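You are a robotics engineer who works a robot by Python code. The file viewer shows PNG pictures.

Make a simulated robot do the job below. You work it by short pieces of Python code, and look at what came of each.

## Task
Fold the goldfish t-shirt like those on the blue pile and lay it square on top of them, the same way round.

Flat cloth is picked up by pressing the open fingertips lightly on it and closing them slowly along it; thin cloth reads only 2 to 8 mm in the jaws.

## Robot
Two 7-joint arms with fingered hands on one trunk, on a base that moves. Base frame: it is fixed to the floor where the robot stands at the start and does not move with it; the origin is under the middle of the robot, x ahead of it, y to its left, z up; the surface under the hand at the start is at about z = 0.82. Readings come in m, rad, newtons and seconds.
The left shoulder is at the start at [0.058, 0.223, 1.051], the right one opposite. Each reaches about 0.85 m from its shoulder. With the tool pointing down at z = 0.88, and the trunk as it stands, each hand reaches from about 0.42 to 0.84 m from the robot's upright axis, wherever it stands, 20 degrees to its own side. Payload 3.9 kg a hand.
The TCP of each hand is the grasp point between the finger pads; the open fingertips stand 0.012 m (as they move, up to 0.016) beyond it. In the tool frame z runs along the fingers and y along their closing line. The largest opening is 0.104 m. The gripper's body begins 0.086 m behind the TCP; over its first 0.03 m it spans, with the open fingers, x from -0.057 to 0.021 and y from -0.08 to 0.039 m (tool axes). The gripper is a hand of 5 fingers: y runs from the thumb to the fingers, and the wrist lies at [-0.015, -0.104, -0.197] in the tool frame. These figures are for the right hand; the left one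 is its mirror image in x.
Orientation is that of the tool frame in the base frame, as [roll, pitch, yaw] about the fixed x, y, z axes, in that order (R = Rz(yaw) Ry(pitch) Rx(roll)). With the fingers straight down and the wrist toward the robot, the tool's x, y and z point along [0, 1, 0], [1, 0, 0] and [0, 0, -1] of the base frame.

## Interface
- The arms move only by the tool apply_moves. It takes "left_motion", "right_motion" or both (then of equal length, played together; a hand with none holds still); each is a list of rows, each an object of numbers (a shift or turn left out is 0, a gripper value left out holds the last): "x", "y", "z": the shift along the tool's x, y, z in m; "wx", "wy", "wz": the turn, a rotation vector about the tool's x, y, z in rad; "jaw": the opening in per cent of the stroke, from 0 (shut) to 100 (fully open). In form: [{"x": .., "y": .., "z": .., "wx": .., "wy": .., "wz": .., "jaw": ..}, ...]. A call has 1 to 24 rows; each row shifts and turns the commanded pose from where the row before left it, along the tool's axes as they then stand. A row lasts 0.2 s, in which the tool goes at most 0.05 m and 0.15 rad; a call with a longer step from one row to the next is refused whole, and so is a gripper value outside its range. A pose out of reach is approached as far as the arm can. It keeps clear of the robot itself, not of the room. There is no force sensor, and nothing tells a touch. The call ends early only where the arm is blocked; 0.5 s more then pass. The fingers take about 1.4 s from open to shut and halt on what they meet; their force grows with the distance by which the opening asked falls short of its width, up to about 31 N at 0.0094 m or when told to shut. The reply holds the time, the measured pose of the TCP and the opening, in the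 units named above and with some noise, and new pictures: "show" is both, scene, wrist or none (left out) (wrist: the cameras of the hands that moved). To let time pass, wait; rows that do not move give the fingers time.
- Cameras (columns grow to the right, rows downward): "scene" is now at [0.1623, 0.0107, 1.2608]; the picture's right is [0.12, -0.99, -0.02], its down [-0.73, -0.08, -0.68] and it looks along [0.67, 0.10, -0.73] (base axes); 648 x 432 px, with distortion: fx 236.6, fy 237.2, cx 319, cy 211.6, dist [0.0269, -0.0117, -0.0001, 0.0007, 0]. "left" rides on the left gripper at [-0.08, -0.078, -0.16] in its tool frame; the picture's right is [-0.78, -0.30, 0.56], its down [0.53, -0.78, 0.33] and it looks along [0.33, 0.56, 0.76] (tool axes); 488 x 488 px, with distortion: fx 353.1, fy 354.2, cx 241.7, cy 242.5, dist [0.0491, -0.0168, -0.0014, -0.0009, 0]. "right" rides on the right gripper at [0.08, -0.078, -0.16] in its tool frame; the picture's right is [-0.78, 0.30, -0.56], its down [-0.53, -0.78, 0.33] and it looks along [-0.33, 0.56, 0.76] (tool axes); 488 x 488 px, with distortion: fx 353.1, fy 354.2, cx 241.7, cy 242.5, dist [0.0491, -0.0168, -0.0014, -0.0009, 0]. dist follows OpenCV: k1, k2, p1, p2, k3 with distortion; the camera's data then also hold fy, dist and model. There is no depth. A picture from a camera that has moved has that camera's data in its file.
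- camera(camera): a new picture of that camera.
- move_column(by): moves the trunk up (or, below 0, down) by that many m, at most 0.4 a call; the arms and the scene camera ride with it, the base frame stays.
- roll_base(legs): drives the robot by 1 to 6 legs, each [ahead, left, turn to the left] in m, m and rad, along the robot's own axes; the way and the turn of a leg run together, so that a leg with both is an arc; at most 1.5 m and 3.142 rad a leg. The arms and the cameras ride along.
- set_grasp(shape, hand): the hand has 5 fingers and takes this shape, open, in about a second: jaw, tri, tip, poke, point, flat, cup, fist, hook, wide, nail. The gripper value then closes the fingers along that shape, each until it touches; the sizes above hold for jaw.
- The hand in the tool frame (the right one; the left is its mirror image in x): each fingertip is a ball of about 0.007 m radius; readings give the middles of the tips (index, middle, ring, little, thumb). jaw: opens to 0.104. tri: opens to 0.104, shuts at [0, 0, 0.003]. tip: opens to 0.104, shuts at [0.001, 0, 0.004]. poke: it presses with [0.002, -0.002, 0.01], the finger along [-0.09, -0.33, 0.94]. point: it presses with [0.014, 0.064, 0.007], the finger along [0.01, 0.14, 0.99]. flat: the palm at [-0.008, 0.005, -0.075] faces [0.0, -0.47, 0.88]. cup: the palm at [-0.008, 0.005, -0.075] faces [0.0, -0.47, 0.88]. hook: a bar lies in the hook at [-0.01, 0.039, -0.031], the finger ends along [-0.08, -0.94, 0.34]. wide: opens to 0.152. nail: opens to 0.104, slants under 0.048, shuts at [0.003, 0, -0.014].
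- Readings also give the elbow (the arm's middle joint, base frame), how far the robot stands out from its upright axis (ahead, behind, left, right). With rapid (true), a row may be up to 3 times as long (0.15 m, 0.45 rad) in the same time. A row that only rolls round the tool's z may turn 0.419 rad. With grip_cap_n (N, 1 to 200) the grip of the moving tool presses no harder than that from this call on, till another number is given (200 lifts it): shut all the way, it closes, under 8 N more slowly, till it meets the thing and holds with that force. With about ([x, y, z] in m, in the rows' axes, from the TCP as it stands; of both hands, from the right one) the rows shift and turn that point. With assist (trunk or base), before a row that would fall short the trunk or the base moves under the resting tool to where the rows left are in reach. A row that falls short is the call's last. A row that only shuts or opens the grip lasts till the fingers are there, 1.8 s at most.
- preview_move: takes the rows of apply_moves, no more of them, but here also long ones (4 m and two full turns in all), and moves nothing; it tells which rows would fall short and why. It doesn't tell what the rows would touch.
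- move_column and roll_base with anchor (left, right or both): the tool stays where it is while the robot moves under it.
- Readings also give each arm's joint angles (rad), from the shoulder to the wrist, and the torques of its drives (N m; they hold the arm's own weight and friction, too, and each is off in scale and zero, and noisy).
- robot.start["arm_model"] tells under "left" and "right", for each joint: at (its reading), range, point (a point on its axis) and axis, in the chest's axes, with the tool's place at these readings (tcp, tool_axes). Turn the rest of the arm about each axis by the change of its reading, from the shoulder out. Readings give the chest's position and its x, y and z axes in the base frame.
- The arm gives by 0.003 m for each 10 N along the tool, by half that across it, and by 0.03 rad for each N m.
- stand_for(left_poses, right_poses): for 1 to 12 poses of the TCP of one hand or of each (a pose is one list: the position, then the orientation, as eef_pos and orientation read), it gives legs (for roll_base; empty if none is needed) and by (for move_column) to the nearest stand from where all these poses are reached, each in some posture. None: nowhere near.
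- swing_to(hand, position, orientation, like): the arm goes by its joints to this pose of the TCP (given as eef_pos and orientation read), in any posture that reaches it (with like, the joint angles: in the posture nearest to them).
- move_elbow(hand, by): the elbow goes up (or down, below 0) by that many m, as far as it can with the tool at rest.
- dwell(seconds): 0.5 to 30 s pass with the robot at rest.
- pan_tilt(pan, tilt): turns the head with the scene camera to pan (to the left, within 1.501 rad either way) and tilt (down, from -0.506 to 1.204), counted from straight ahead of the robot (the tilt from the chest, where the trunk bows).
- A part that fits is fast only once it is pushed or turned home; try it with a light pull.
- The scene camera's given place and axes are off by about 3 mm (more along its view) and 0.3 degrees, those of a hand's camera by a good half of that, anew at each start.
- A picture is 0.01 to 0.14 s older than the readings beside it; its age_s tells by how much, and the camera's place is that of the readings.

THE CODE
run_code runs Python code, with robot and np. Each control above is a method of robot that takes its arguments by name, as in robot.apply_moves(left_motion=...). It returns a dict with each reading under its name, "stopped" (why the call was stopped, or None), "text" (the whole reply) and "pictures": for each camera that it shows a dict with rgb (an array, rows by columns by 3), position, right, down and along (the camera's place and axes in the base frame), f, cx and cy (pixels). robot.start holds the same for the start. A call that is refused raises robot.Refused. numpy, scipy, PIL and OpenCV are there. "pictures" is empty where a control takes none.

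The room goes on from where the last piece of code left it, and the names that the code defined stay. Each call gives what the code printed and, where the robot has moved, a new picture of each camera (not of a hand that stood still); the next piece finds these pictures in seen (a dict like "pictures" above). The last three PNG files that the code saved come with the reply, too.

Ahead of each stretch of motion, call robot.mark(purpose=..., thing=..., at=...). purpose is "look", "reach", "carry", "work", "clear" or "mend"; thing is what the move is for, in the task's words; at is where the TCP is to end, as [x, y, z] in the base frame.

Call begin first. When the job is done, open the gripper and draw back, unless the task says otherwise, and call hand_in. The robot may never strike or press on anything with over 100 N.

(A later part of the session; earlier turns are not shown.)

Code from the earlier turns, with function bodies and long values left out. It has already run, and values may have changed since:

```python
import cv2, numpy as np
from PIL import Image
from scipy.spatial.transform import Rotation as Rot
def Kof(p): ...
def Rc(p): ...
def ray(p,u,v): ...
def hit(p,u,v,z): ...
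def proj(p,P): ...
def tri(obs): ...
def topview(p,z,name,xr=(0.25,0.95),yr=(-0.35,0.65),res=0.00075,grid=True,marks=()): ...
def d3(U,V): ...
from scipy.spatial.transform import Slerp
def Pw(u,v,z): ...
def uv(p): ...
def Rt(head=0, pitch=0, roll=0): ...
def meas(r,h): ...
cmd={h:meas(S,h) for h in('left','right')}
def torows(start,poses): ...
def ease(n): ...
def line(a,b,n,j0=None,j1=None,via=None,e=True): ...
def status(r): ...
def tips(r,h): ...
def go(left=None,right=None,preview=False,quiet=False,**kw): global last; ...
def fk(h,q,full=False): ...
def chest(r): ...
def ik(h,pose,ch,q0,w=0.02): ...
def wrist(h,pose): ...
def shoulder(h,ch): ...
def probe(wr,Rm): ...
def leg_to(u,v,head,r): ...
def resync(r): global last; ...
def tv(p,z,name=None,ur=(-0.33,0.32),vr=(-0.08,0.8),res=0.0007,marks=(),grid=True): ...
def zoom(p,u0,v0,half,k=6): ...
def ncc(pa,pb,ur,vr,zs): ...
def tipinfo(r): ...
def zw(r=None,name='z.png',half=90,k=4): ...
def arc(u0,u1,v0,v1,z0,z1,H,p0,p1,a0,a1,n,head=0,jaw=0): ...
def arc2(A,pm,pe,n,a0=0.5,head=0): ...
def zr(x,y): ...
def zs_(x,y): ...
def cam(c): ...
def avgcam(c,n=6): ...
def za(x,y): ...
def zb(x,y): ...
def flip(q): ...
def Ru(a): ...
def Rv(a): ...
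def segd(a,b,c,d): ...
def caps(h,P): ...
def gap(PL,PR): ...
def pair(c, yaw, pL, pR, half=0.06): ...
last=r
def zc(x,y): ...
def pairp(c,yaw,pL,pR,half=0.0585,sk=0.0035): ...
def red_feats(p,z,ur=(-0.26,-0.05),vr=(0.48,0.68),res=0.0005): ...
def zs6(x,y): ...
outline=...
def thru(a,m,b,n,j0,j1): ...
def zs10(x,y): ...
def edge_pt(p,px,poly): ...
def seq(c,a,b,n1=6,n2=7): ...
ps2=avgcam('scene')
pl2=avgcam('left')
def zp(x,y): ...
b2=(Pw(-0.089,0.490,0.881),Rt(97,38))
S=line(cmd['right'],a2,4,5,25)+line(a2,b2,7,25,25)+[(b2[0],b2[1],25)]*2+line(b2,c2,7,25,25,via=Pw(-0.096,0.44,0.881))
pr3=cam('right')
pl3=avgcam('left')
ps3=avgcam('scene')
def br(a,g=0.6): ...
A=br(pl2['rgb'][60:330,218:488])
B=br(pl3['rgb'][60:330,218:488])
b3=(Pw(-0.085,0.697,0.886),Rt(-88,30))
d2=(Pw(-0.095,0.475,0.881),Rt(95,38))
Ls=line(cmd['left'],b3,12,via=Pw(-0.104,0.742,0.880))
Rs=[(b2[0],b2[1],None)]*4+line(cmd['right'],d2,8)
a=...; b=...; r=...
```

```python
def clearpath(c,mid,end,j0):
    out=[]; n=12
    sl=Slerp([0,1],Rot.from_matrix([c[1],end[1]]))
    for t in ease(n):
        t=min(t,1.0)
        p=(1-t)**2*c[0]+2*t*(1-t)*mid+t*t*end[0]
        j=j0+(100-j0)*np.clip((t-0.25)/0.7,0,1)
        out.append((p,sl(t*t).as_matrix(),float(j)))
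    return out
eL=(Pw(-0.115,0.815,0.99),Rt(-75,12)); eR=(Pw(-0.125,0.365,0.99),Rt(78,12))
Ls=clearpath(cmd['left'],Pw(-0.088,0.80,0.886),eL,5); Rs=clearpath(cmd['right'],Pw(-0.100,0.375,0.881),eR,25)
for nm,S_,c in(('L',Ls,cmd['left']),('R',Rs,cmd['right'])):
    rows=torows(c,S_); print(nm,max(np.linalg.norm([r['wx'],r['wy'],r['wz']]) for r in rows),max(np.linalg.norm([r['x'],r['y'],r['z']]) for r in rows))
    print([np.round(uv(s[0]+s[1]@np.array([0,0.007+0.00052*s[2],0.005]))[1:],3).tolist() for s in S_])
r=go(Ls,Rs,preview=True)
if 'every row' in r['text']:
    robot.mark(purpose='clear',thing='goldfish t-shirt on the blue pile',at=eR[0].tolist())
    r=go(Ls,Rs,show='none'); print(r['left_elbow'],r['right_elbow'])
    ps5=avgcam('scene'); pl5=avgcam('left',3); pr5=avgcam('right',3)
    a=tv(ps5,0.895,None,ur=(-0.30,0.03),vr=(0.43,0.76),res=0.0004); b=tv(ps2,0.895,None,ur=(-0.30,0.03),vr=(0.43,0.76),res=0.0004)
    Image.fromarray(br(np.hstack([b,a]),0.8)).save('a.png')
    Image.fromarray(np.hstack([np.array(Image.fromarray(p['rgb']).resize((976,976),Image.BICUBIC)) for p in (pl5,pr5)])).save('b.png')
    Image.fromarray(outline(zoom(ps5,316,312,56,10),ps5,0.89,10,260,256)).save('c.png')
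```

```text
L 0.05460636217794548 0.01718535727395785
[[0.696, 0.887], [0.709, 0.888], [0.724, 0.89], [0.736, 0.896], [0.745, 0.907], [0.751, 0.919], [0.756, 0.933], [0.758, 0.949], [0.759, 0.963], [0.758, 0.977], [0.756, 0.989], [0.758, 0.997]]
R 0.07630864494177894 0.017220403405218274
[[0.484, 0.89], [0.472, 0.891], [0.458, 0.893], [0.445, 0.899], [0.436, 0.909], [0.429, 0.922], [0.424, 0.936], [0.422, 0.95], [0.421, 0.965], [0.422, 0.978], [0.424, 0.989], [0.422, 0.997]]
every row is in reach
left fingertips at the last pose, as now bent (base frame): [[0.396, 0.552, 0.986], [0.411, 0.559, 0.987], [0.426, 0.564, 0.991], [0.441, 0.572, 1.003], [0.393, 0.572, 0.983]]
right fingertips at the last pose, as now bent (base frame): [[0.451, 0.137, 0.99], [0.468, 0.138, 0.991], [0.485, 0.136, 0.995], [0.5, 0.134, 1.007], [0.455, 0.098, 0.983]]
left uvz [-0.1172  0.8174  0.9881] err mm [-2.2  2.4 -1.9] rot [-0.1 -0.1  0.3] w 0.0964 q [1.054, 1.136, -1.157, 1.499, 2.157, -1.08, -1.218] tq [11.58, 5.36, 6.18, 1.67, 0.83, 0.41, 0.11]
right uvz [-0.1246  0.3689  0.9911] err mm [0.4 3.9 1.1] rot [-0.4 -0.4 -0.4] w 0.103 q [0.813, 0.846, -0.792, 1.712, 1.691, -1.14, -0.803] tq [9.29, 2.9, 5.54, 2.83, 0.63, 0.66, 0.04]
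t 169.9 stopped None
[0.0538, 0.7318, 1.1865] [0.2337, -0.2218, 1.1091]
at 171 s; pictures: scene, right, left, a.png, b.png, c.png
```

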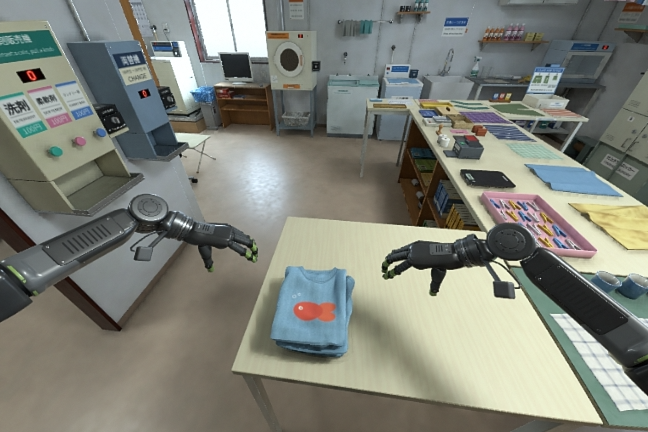

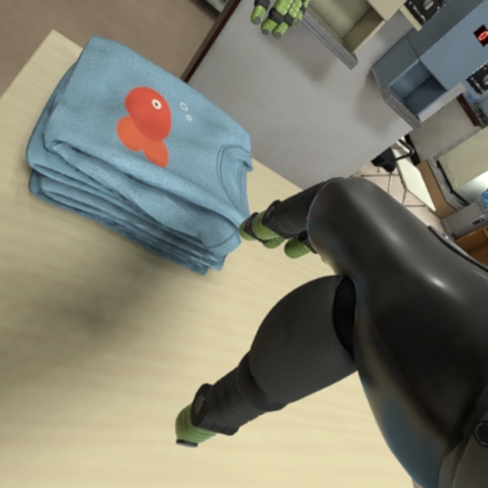

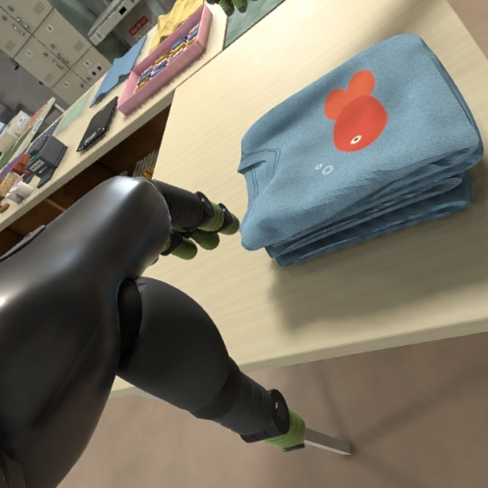

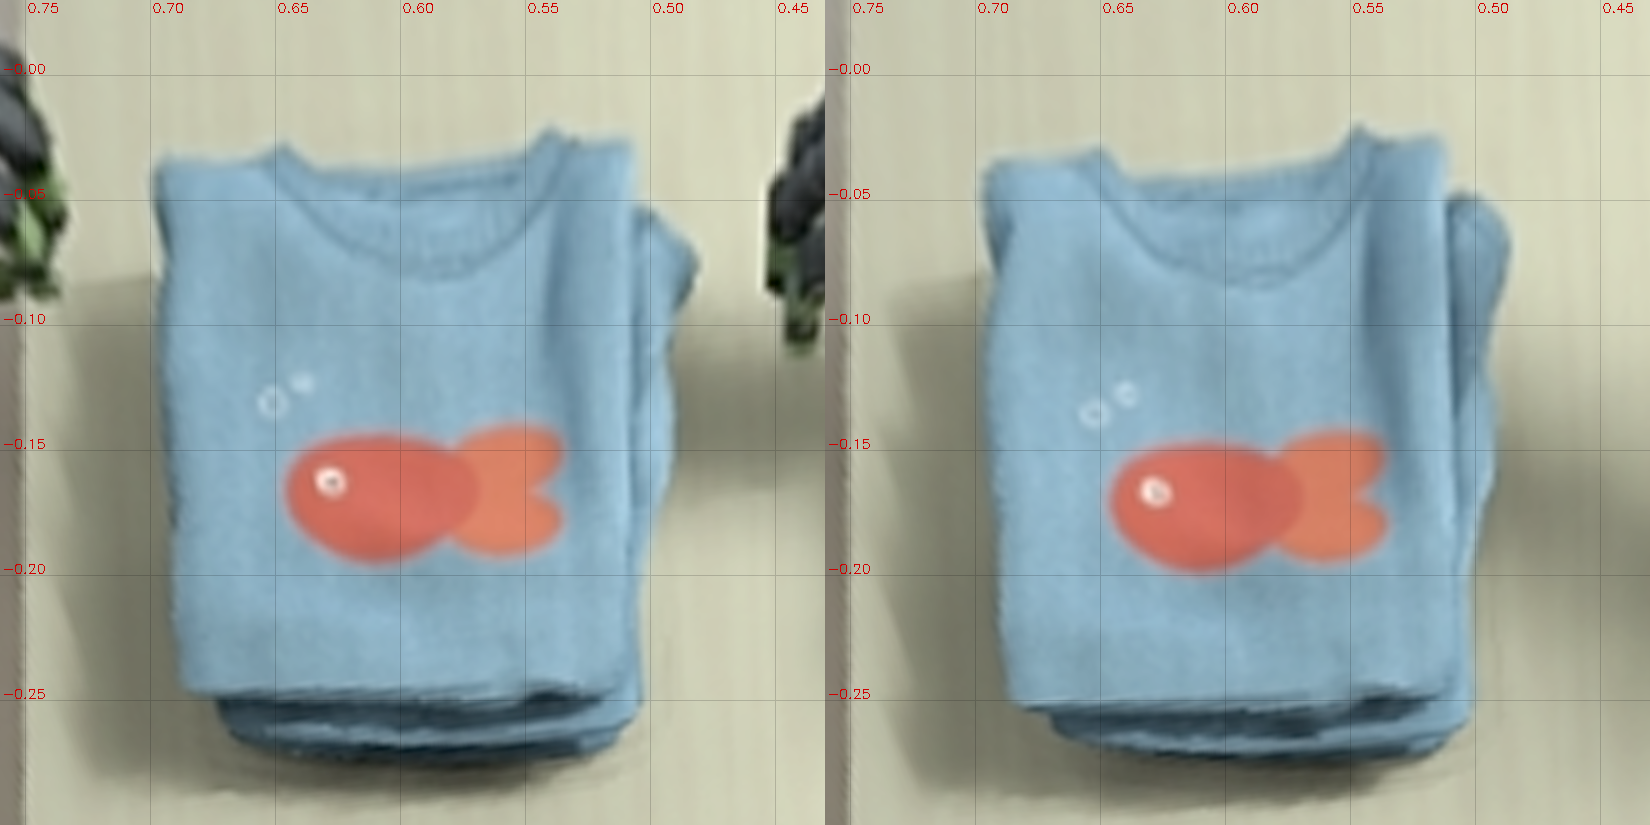

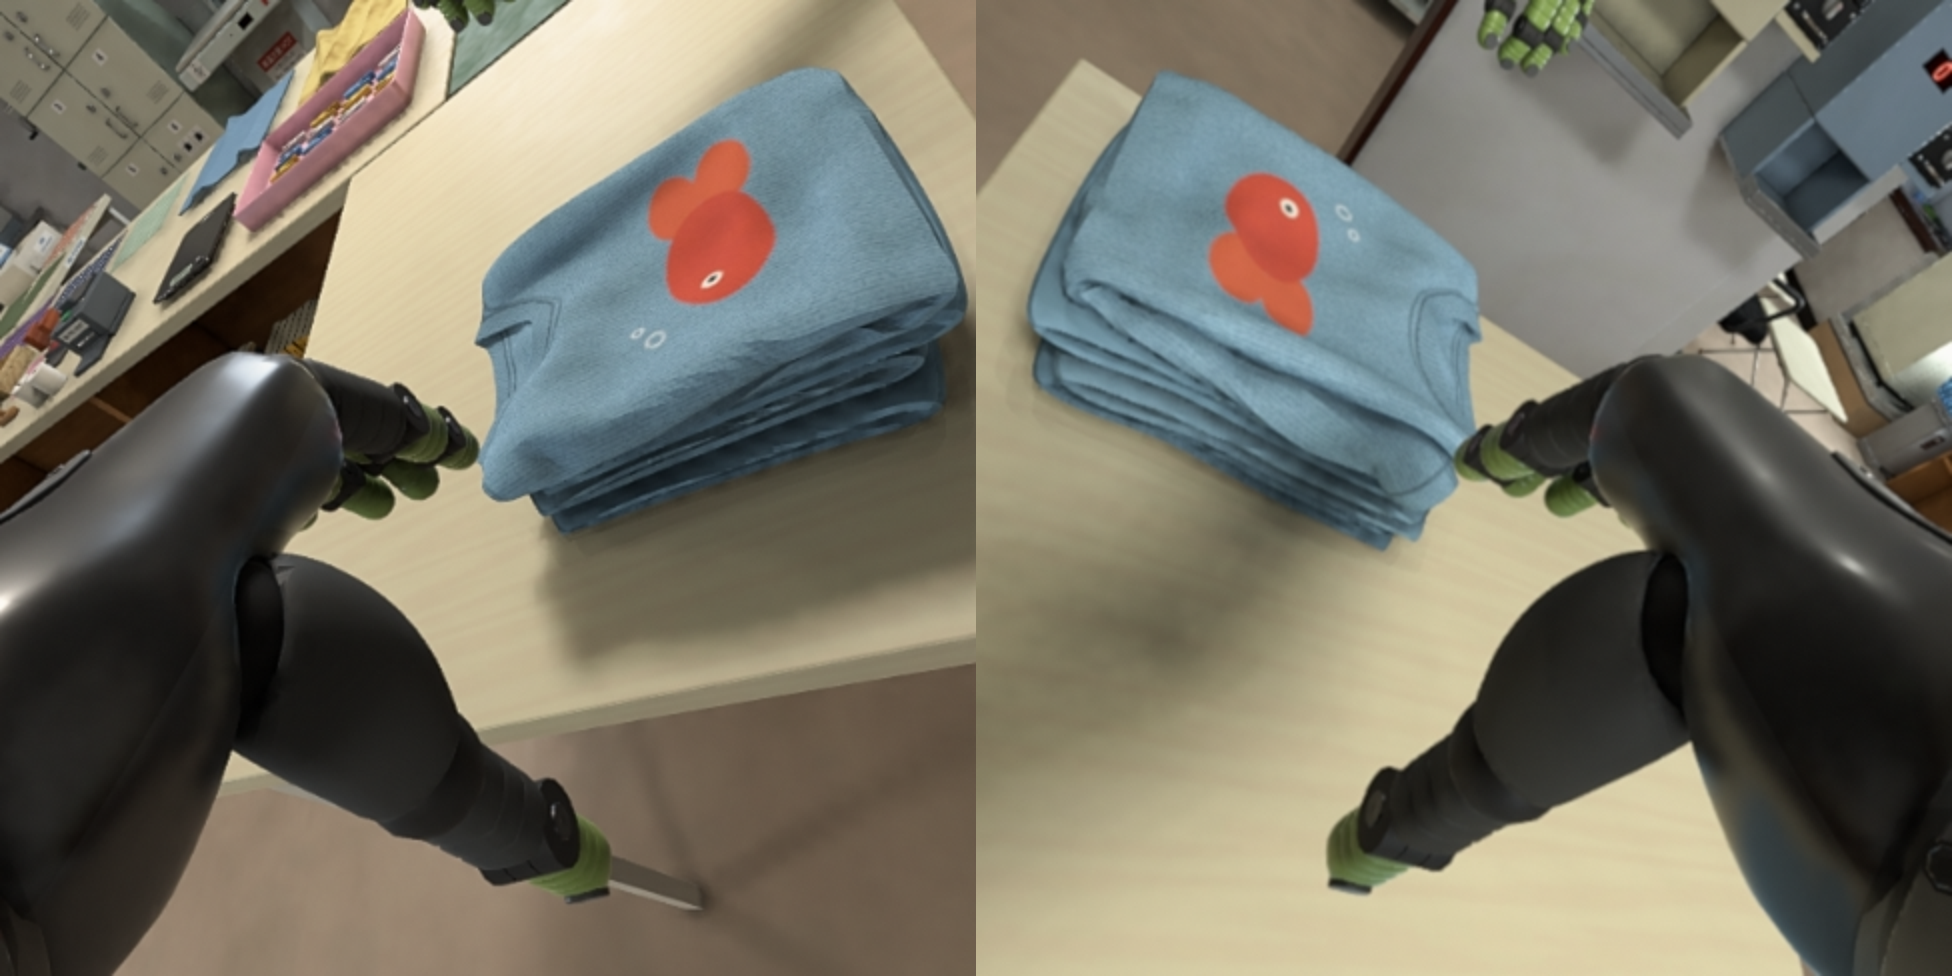

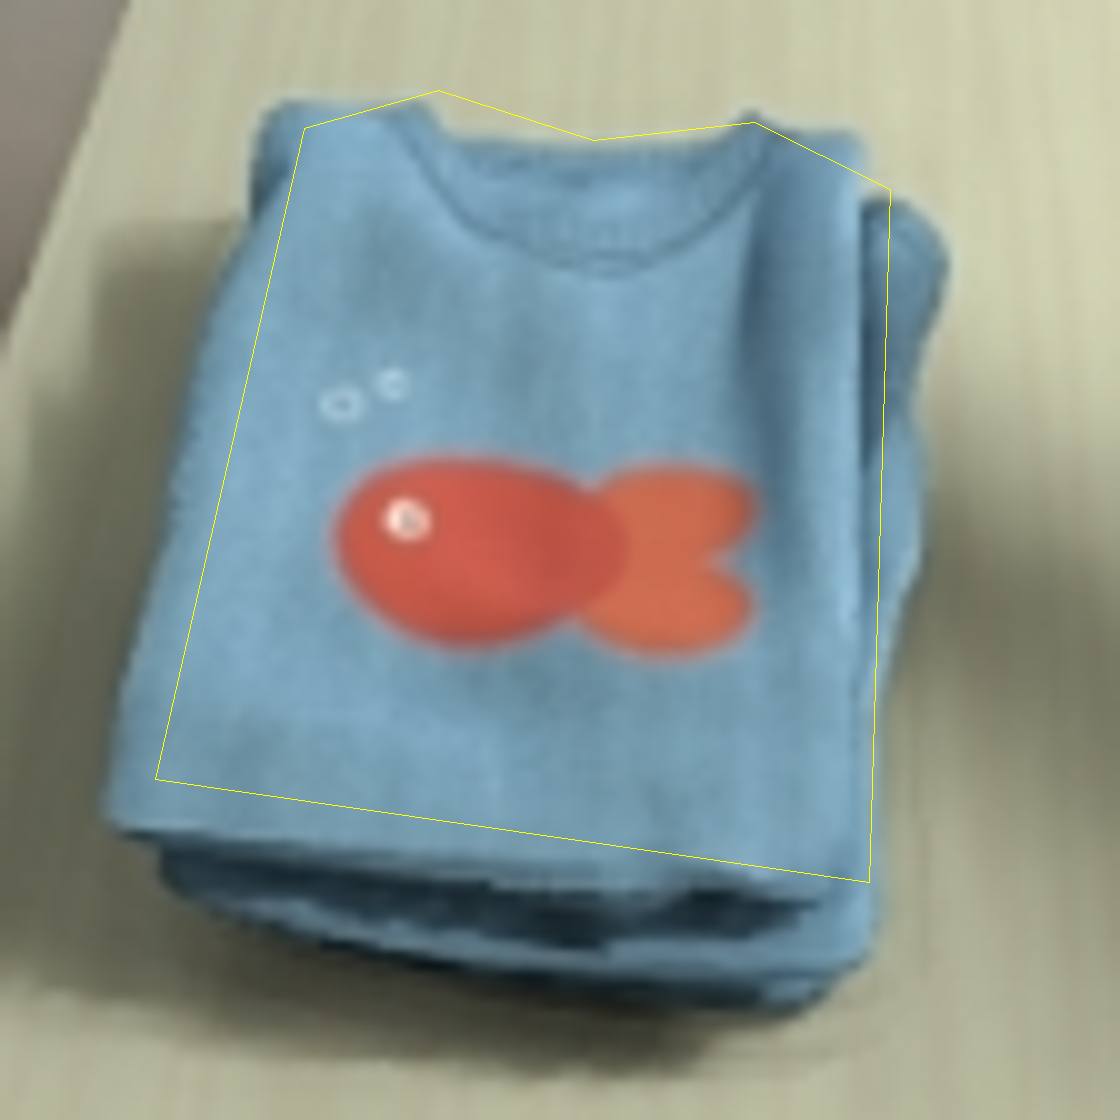

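```python
import time
time.sleep(2.5)
ps6=avgcam('scene'); pl6=avgcam('left',3); pr6=avgcam('right',3)
def reg(p): return p['rgb'][256:368,260:372].astype(float)
d=np.abs(reg(ps6)-reg(ps5)).mean(2); print('change in the picture of the pile: mean %.2f, 99%% %.1f'%(d.mean(),np.percentile(d,99)))
h2=lambda x,y:(x/2-0.25,y/2-0.25)
for nm,s,l,rr in [('eye',(408,520),(712,279),(1289-976,208)),('big bubble',(341,404),(655,339),(1343-976,212)),('small bubble',(392,383),(637,332),(1353-976,235))]:
    X,e=tri([(ps5,*zp(*s)),(pl5,*h2(*l)),(pr5,*h2(*rr))]); print(nm,np.round(uv(X),4),e)
for nm,(x,y),z in [('hem corner',(948,262),0.892),('hem edge',(925,510),0.897),('fold R',(865,900),0.90),('shoulder R',(862,135),0.912),('shoulder L',(262,115),0.902),('left',(190,390),0.892),('fold L',(105,815),0.905)]:
    print(nm,np.round(uv(hit(ps5,*zp(x,y),z)),3))
tipinfo(last)
Image.fromarray(ps6['rgb']).resize((1296,864),Image.BICUBIC).save('a.png')
Image.fromarray(zoom(pr6,145,150,140,4)).save('b.png')
Image.fromarray(zoom(pl6,356,150,130,4)).save('c.png')
```

```text
change in the picture of the pile: mean 0.51, 99% 2.7
eye [-0.1714  0.627   0.9063] [array([-0.3, -0.7]), array([ 1.2, -0.9]), array([-0.6,  0.9])]
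big bubble [-0.1421  0.6505  0.9087] [array([-0.1, -0.6]), array([ 1.7, -0.5]), array([-0.1,  0.6])]
small bubble [-0.1333  0.6384  0.9071] [array([-0.1, -0.6]), array([ 1.5, -0.6]), array([-0. ,  0.6])]
hem corner [-0.065  0.486  0.892]
hem edge [-0.148  0.492  0.897]
fold R [-0.248  0.505  0.9  ]
shoulder R [-0.038  0.513  0.912]
shoulder L [-0.046  0.696  0.902]
left [-0.134  0.696  0.892]
fold L [-0.254  0.683  0.905]
left [[-0.1078, 0.7605, 0.9971], [-0.0913, 0.7651, 0.9963], [-0.0752, 0.7689, 0.9997], [-0.132, 0.8727, 0.9738]] tool z [0.0033, 0.0041, 0.0009, -0.0168, 0.0019]
right [[-0.1189, 0.4229, 0.9992], [-0.1012, 0.4235, 0.9987], [-0.0843, 0.4193, 1.0039], [-0.1372, 0.3126, 0.9772]] tool z [0.0029, 0.0044, -0.0006, -0.0184, 0.0019]
at 174 s; pictures: a.png, b.png, c.png
```

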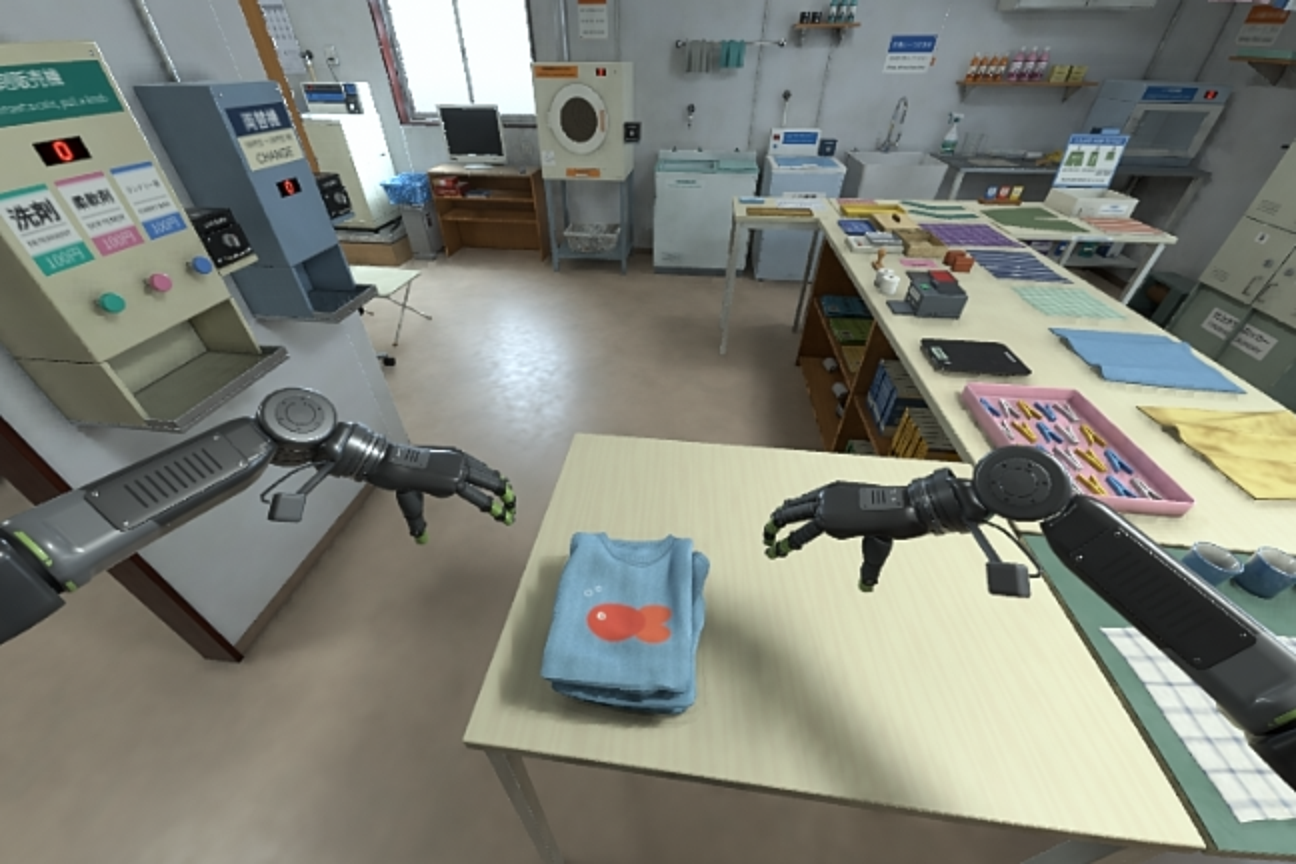

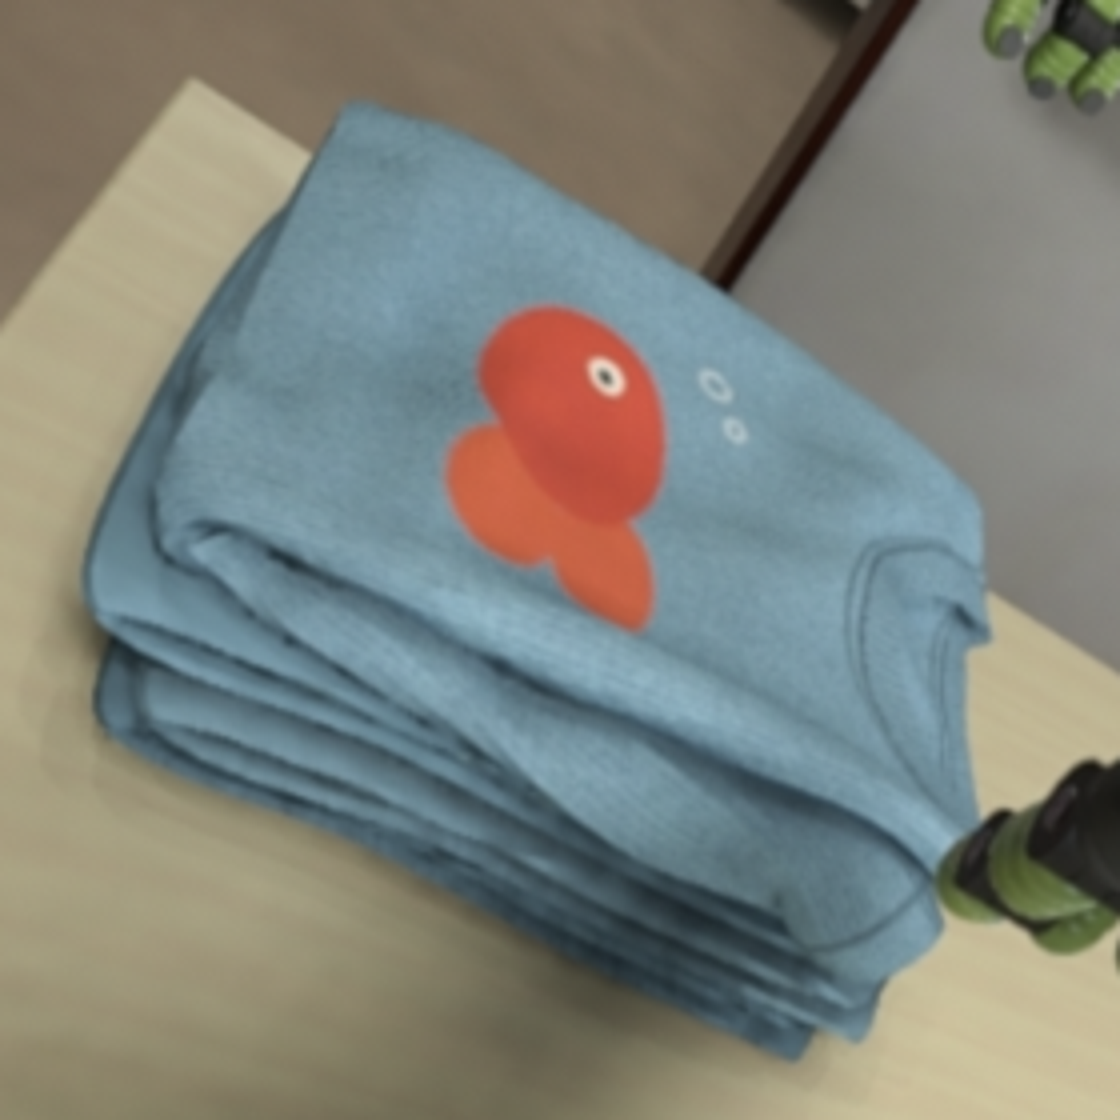

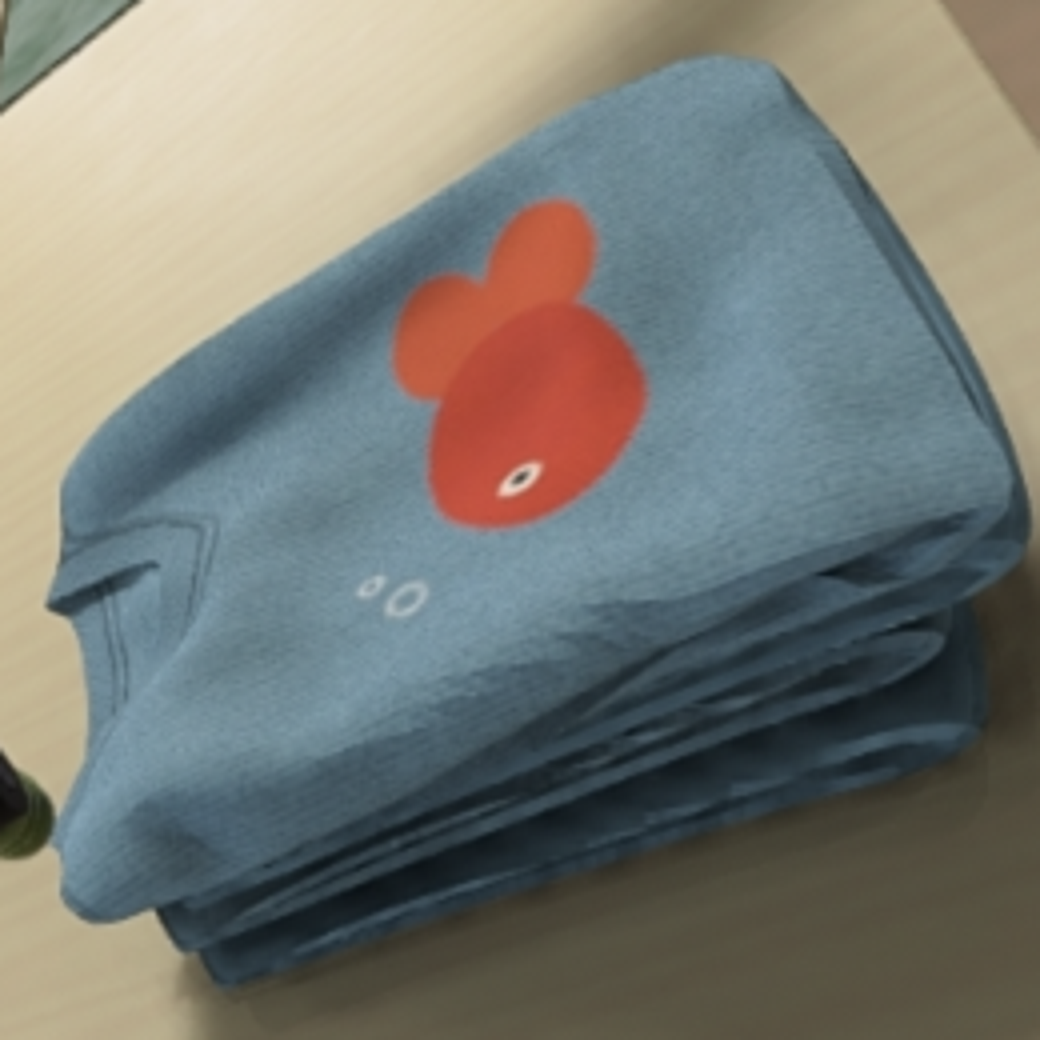

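Request:
hand_in()

```text
Handed in.
```

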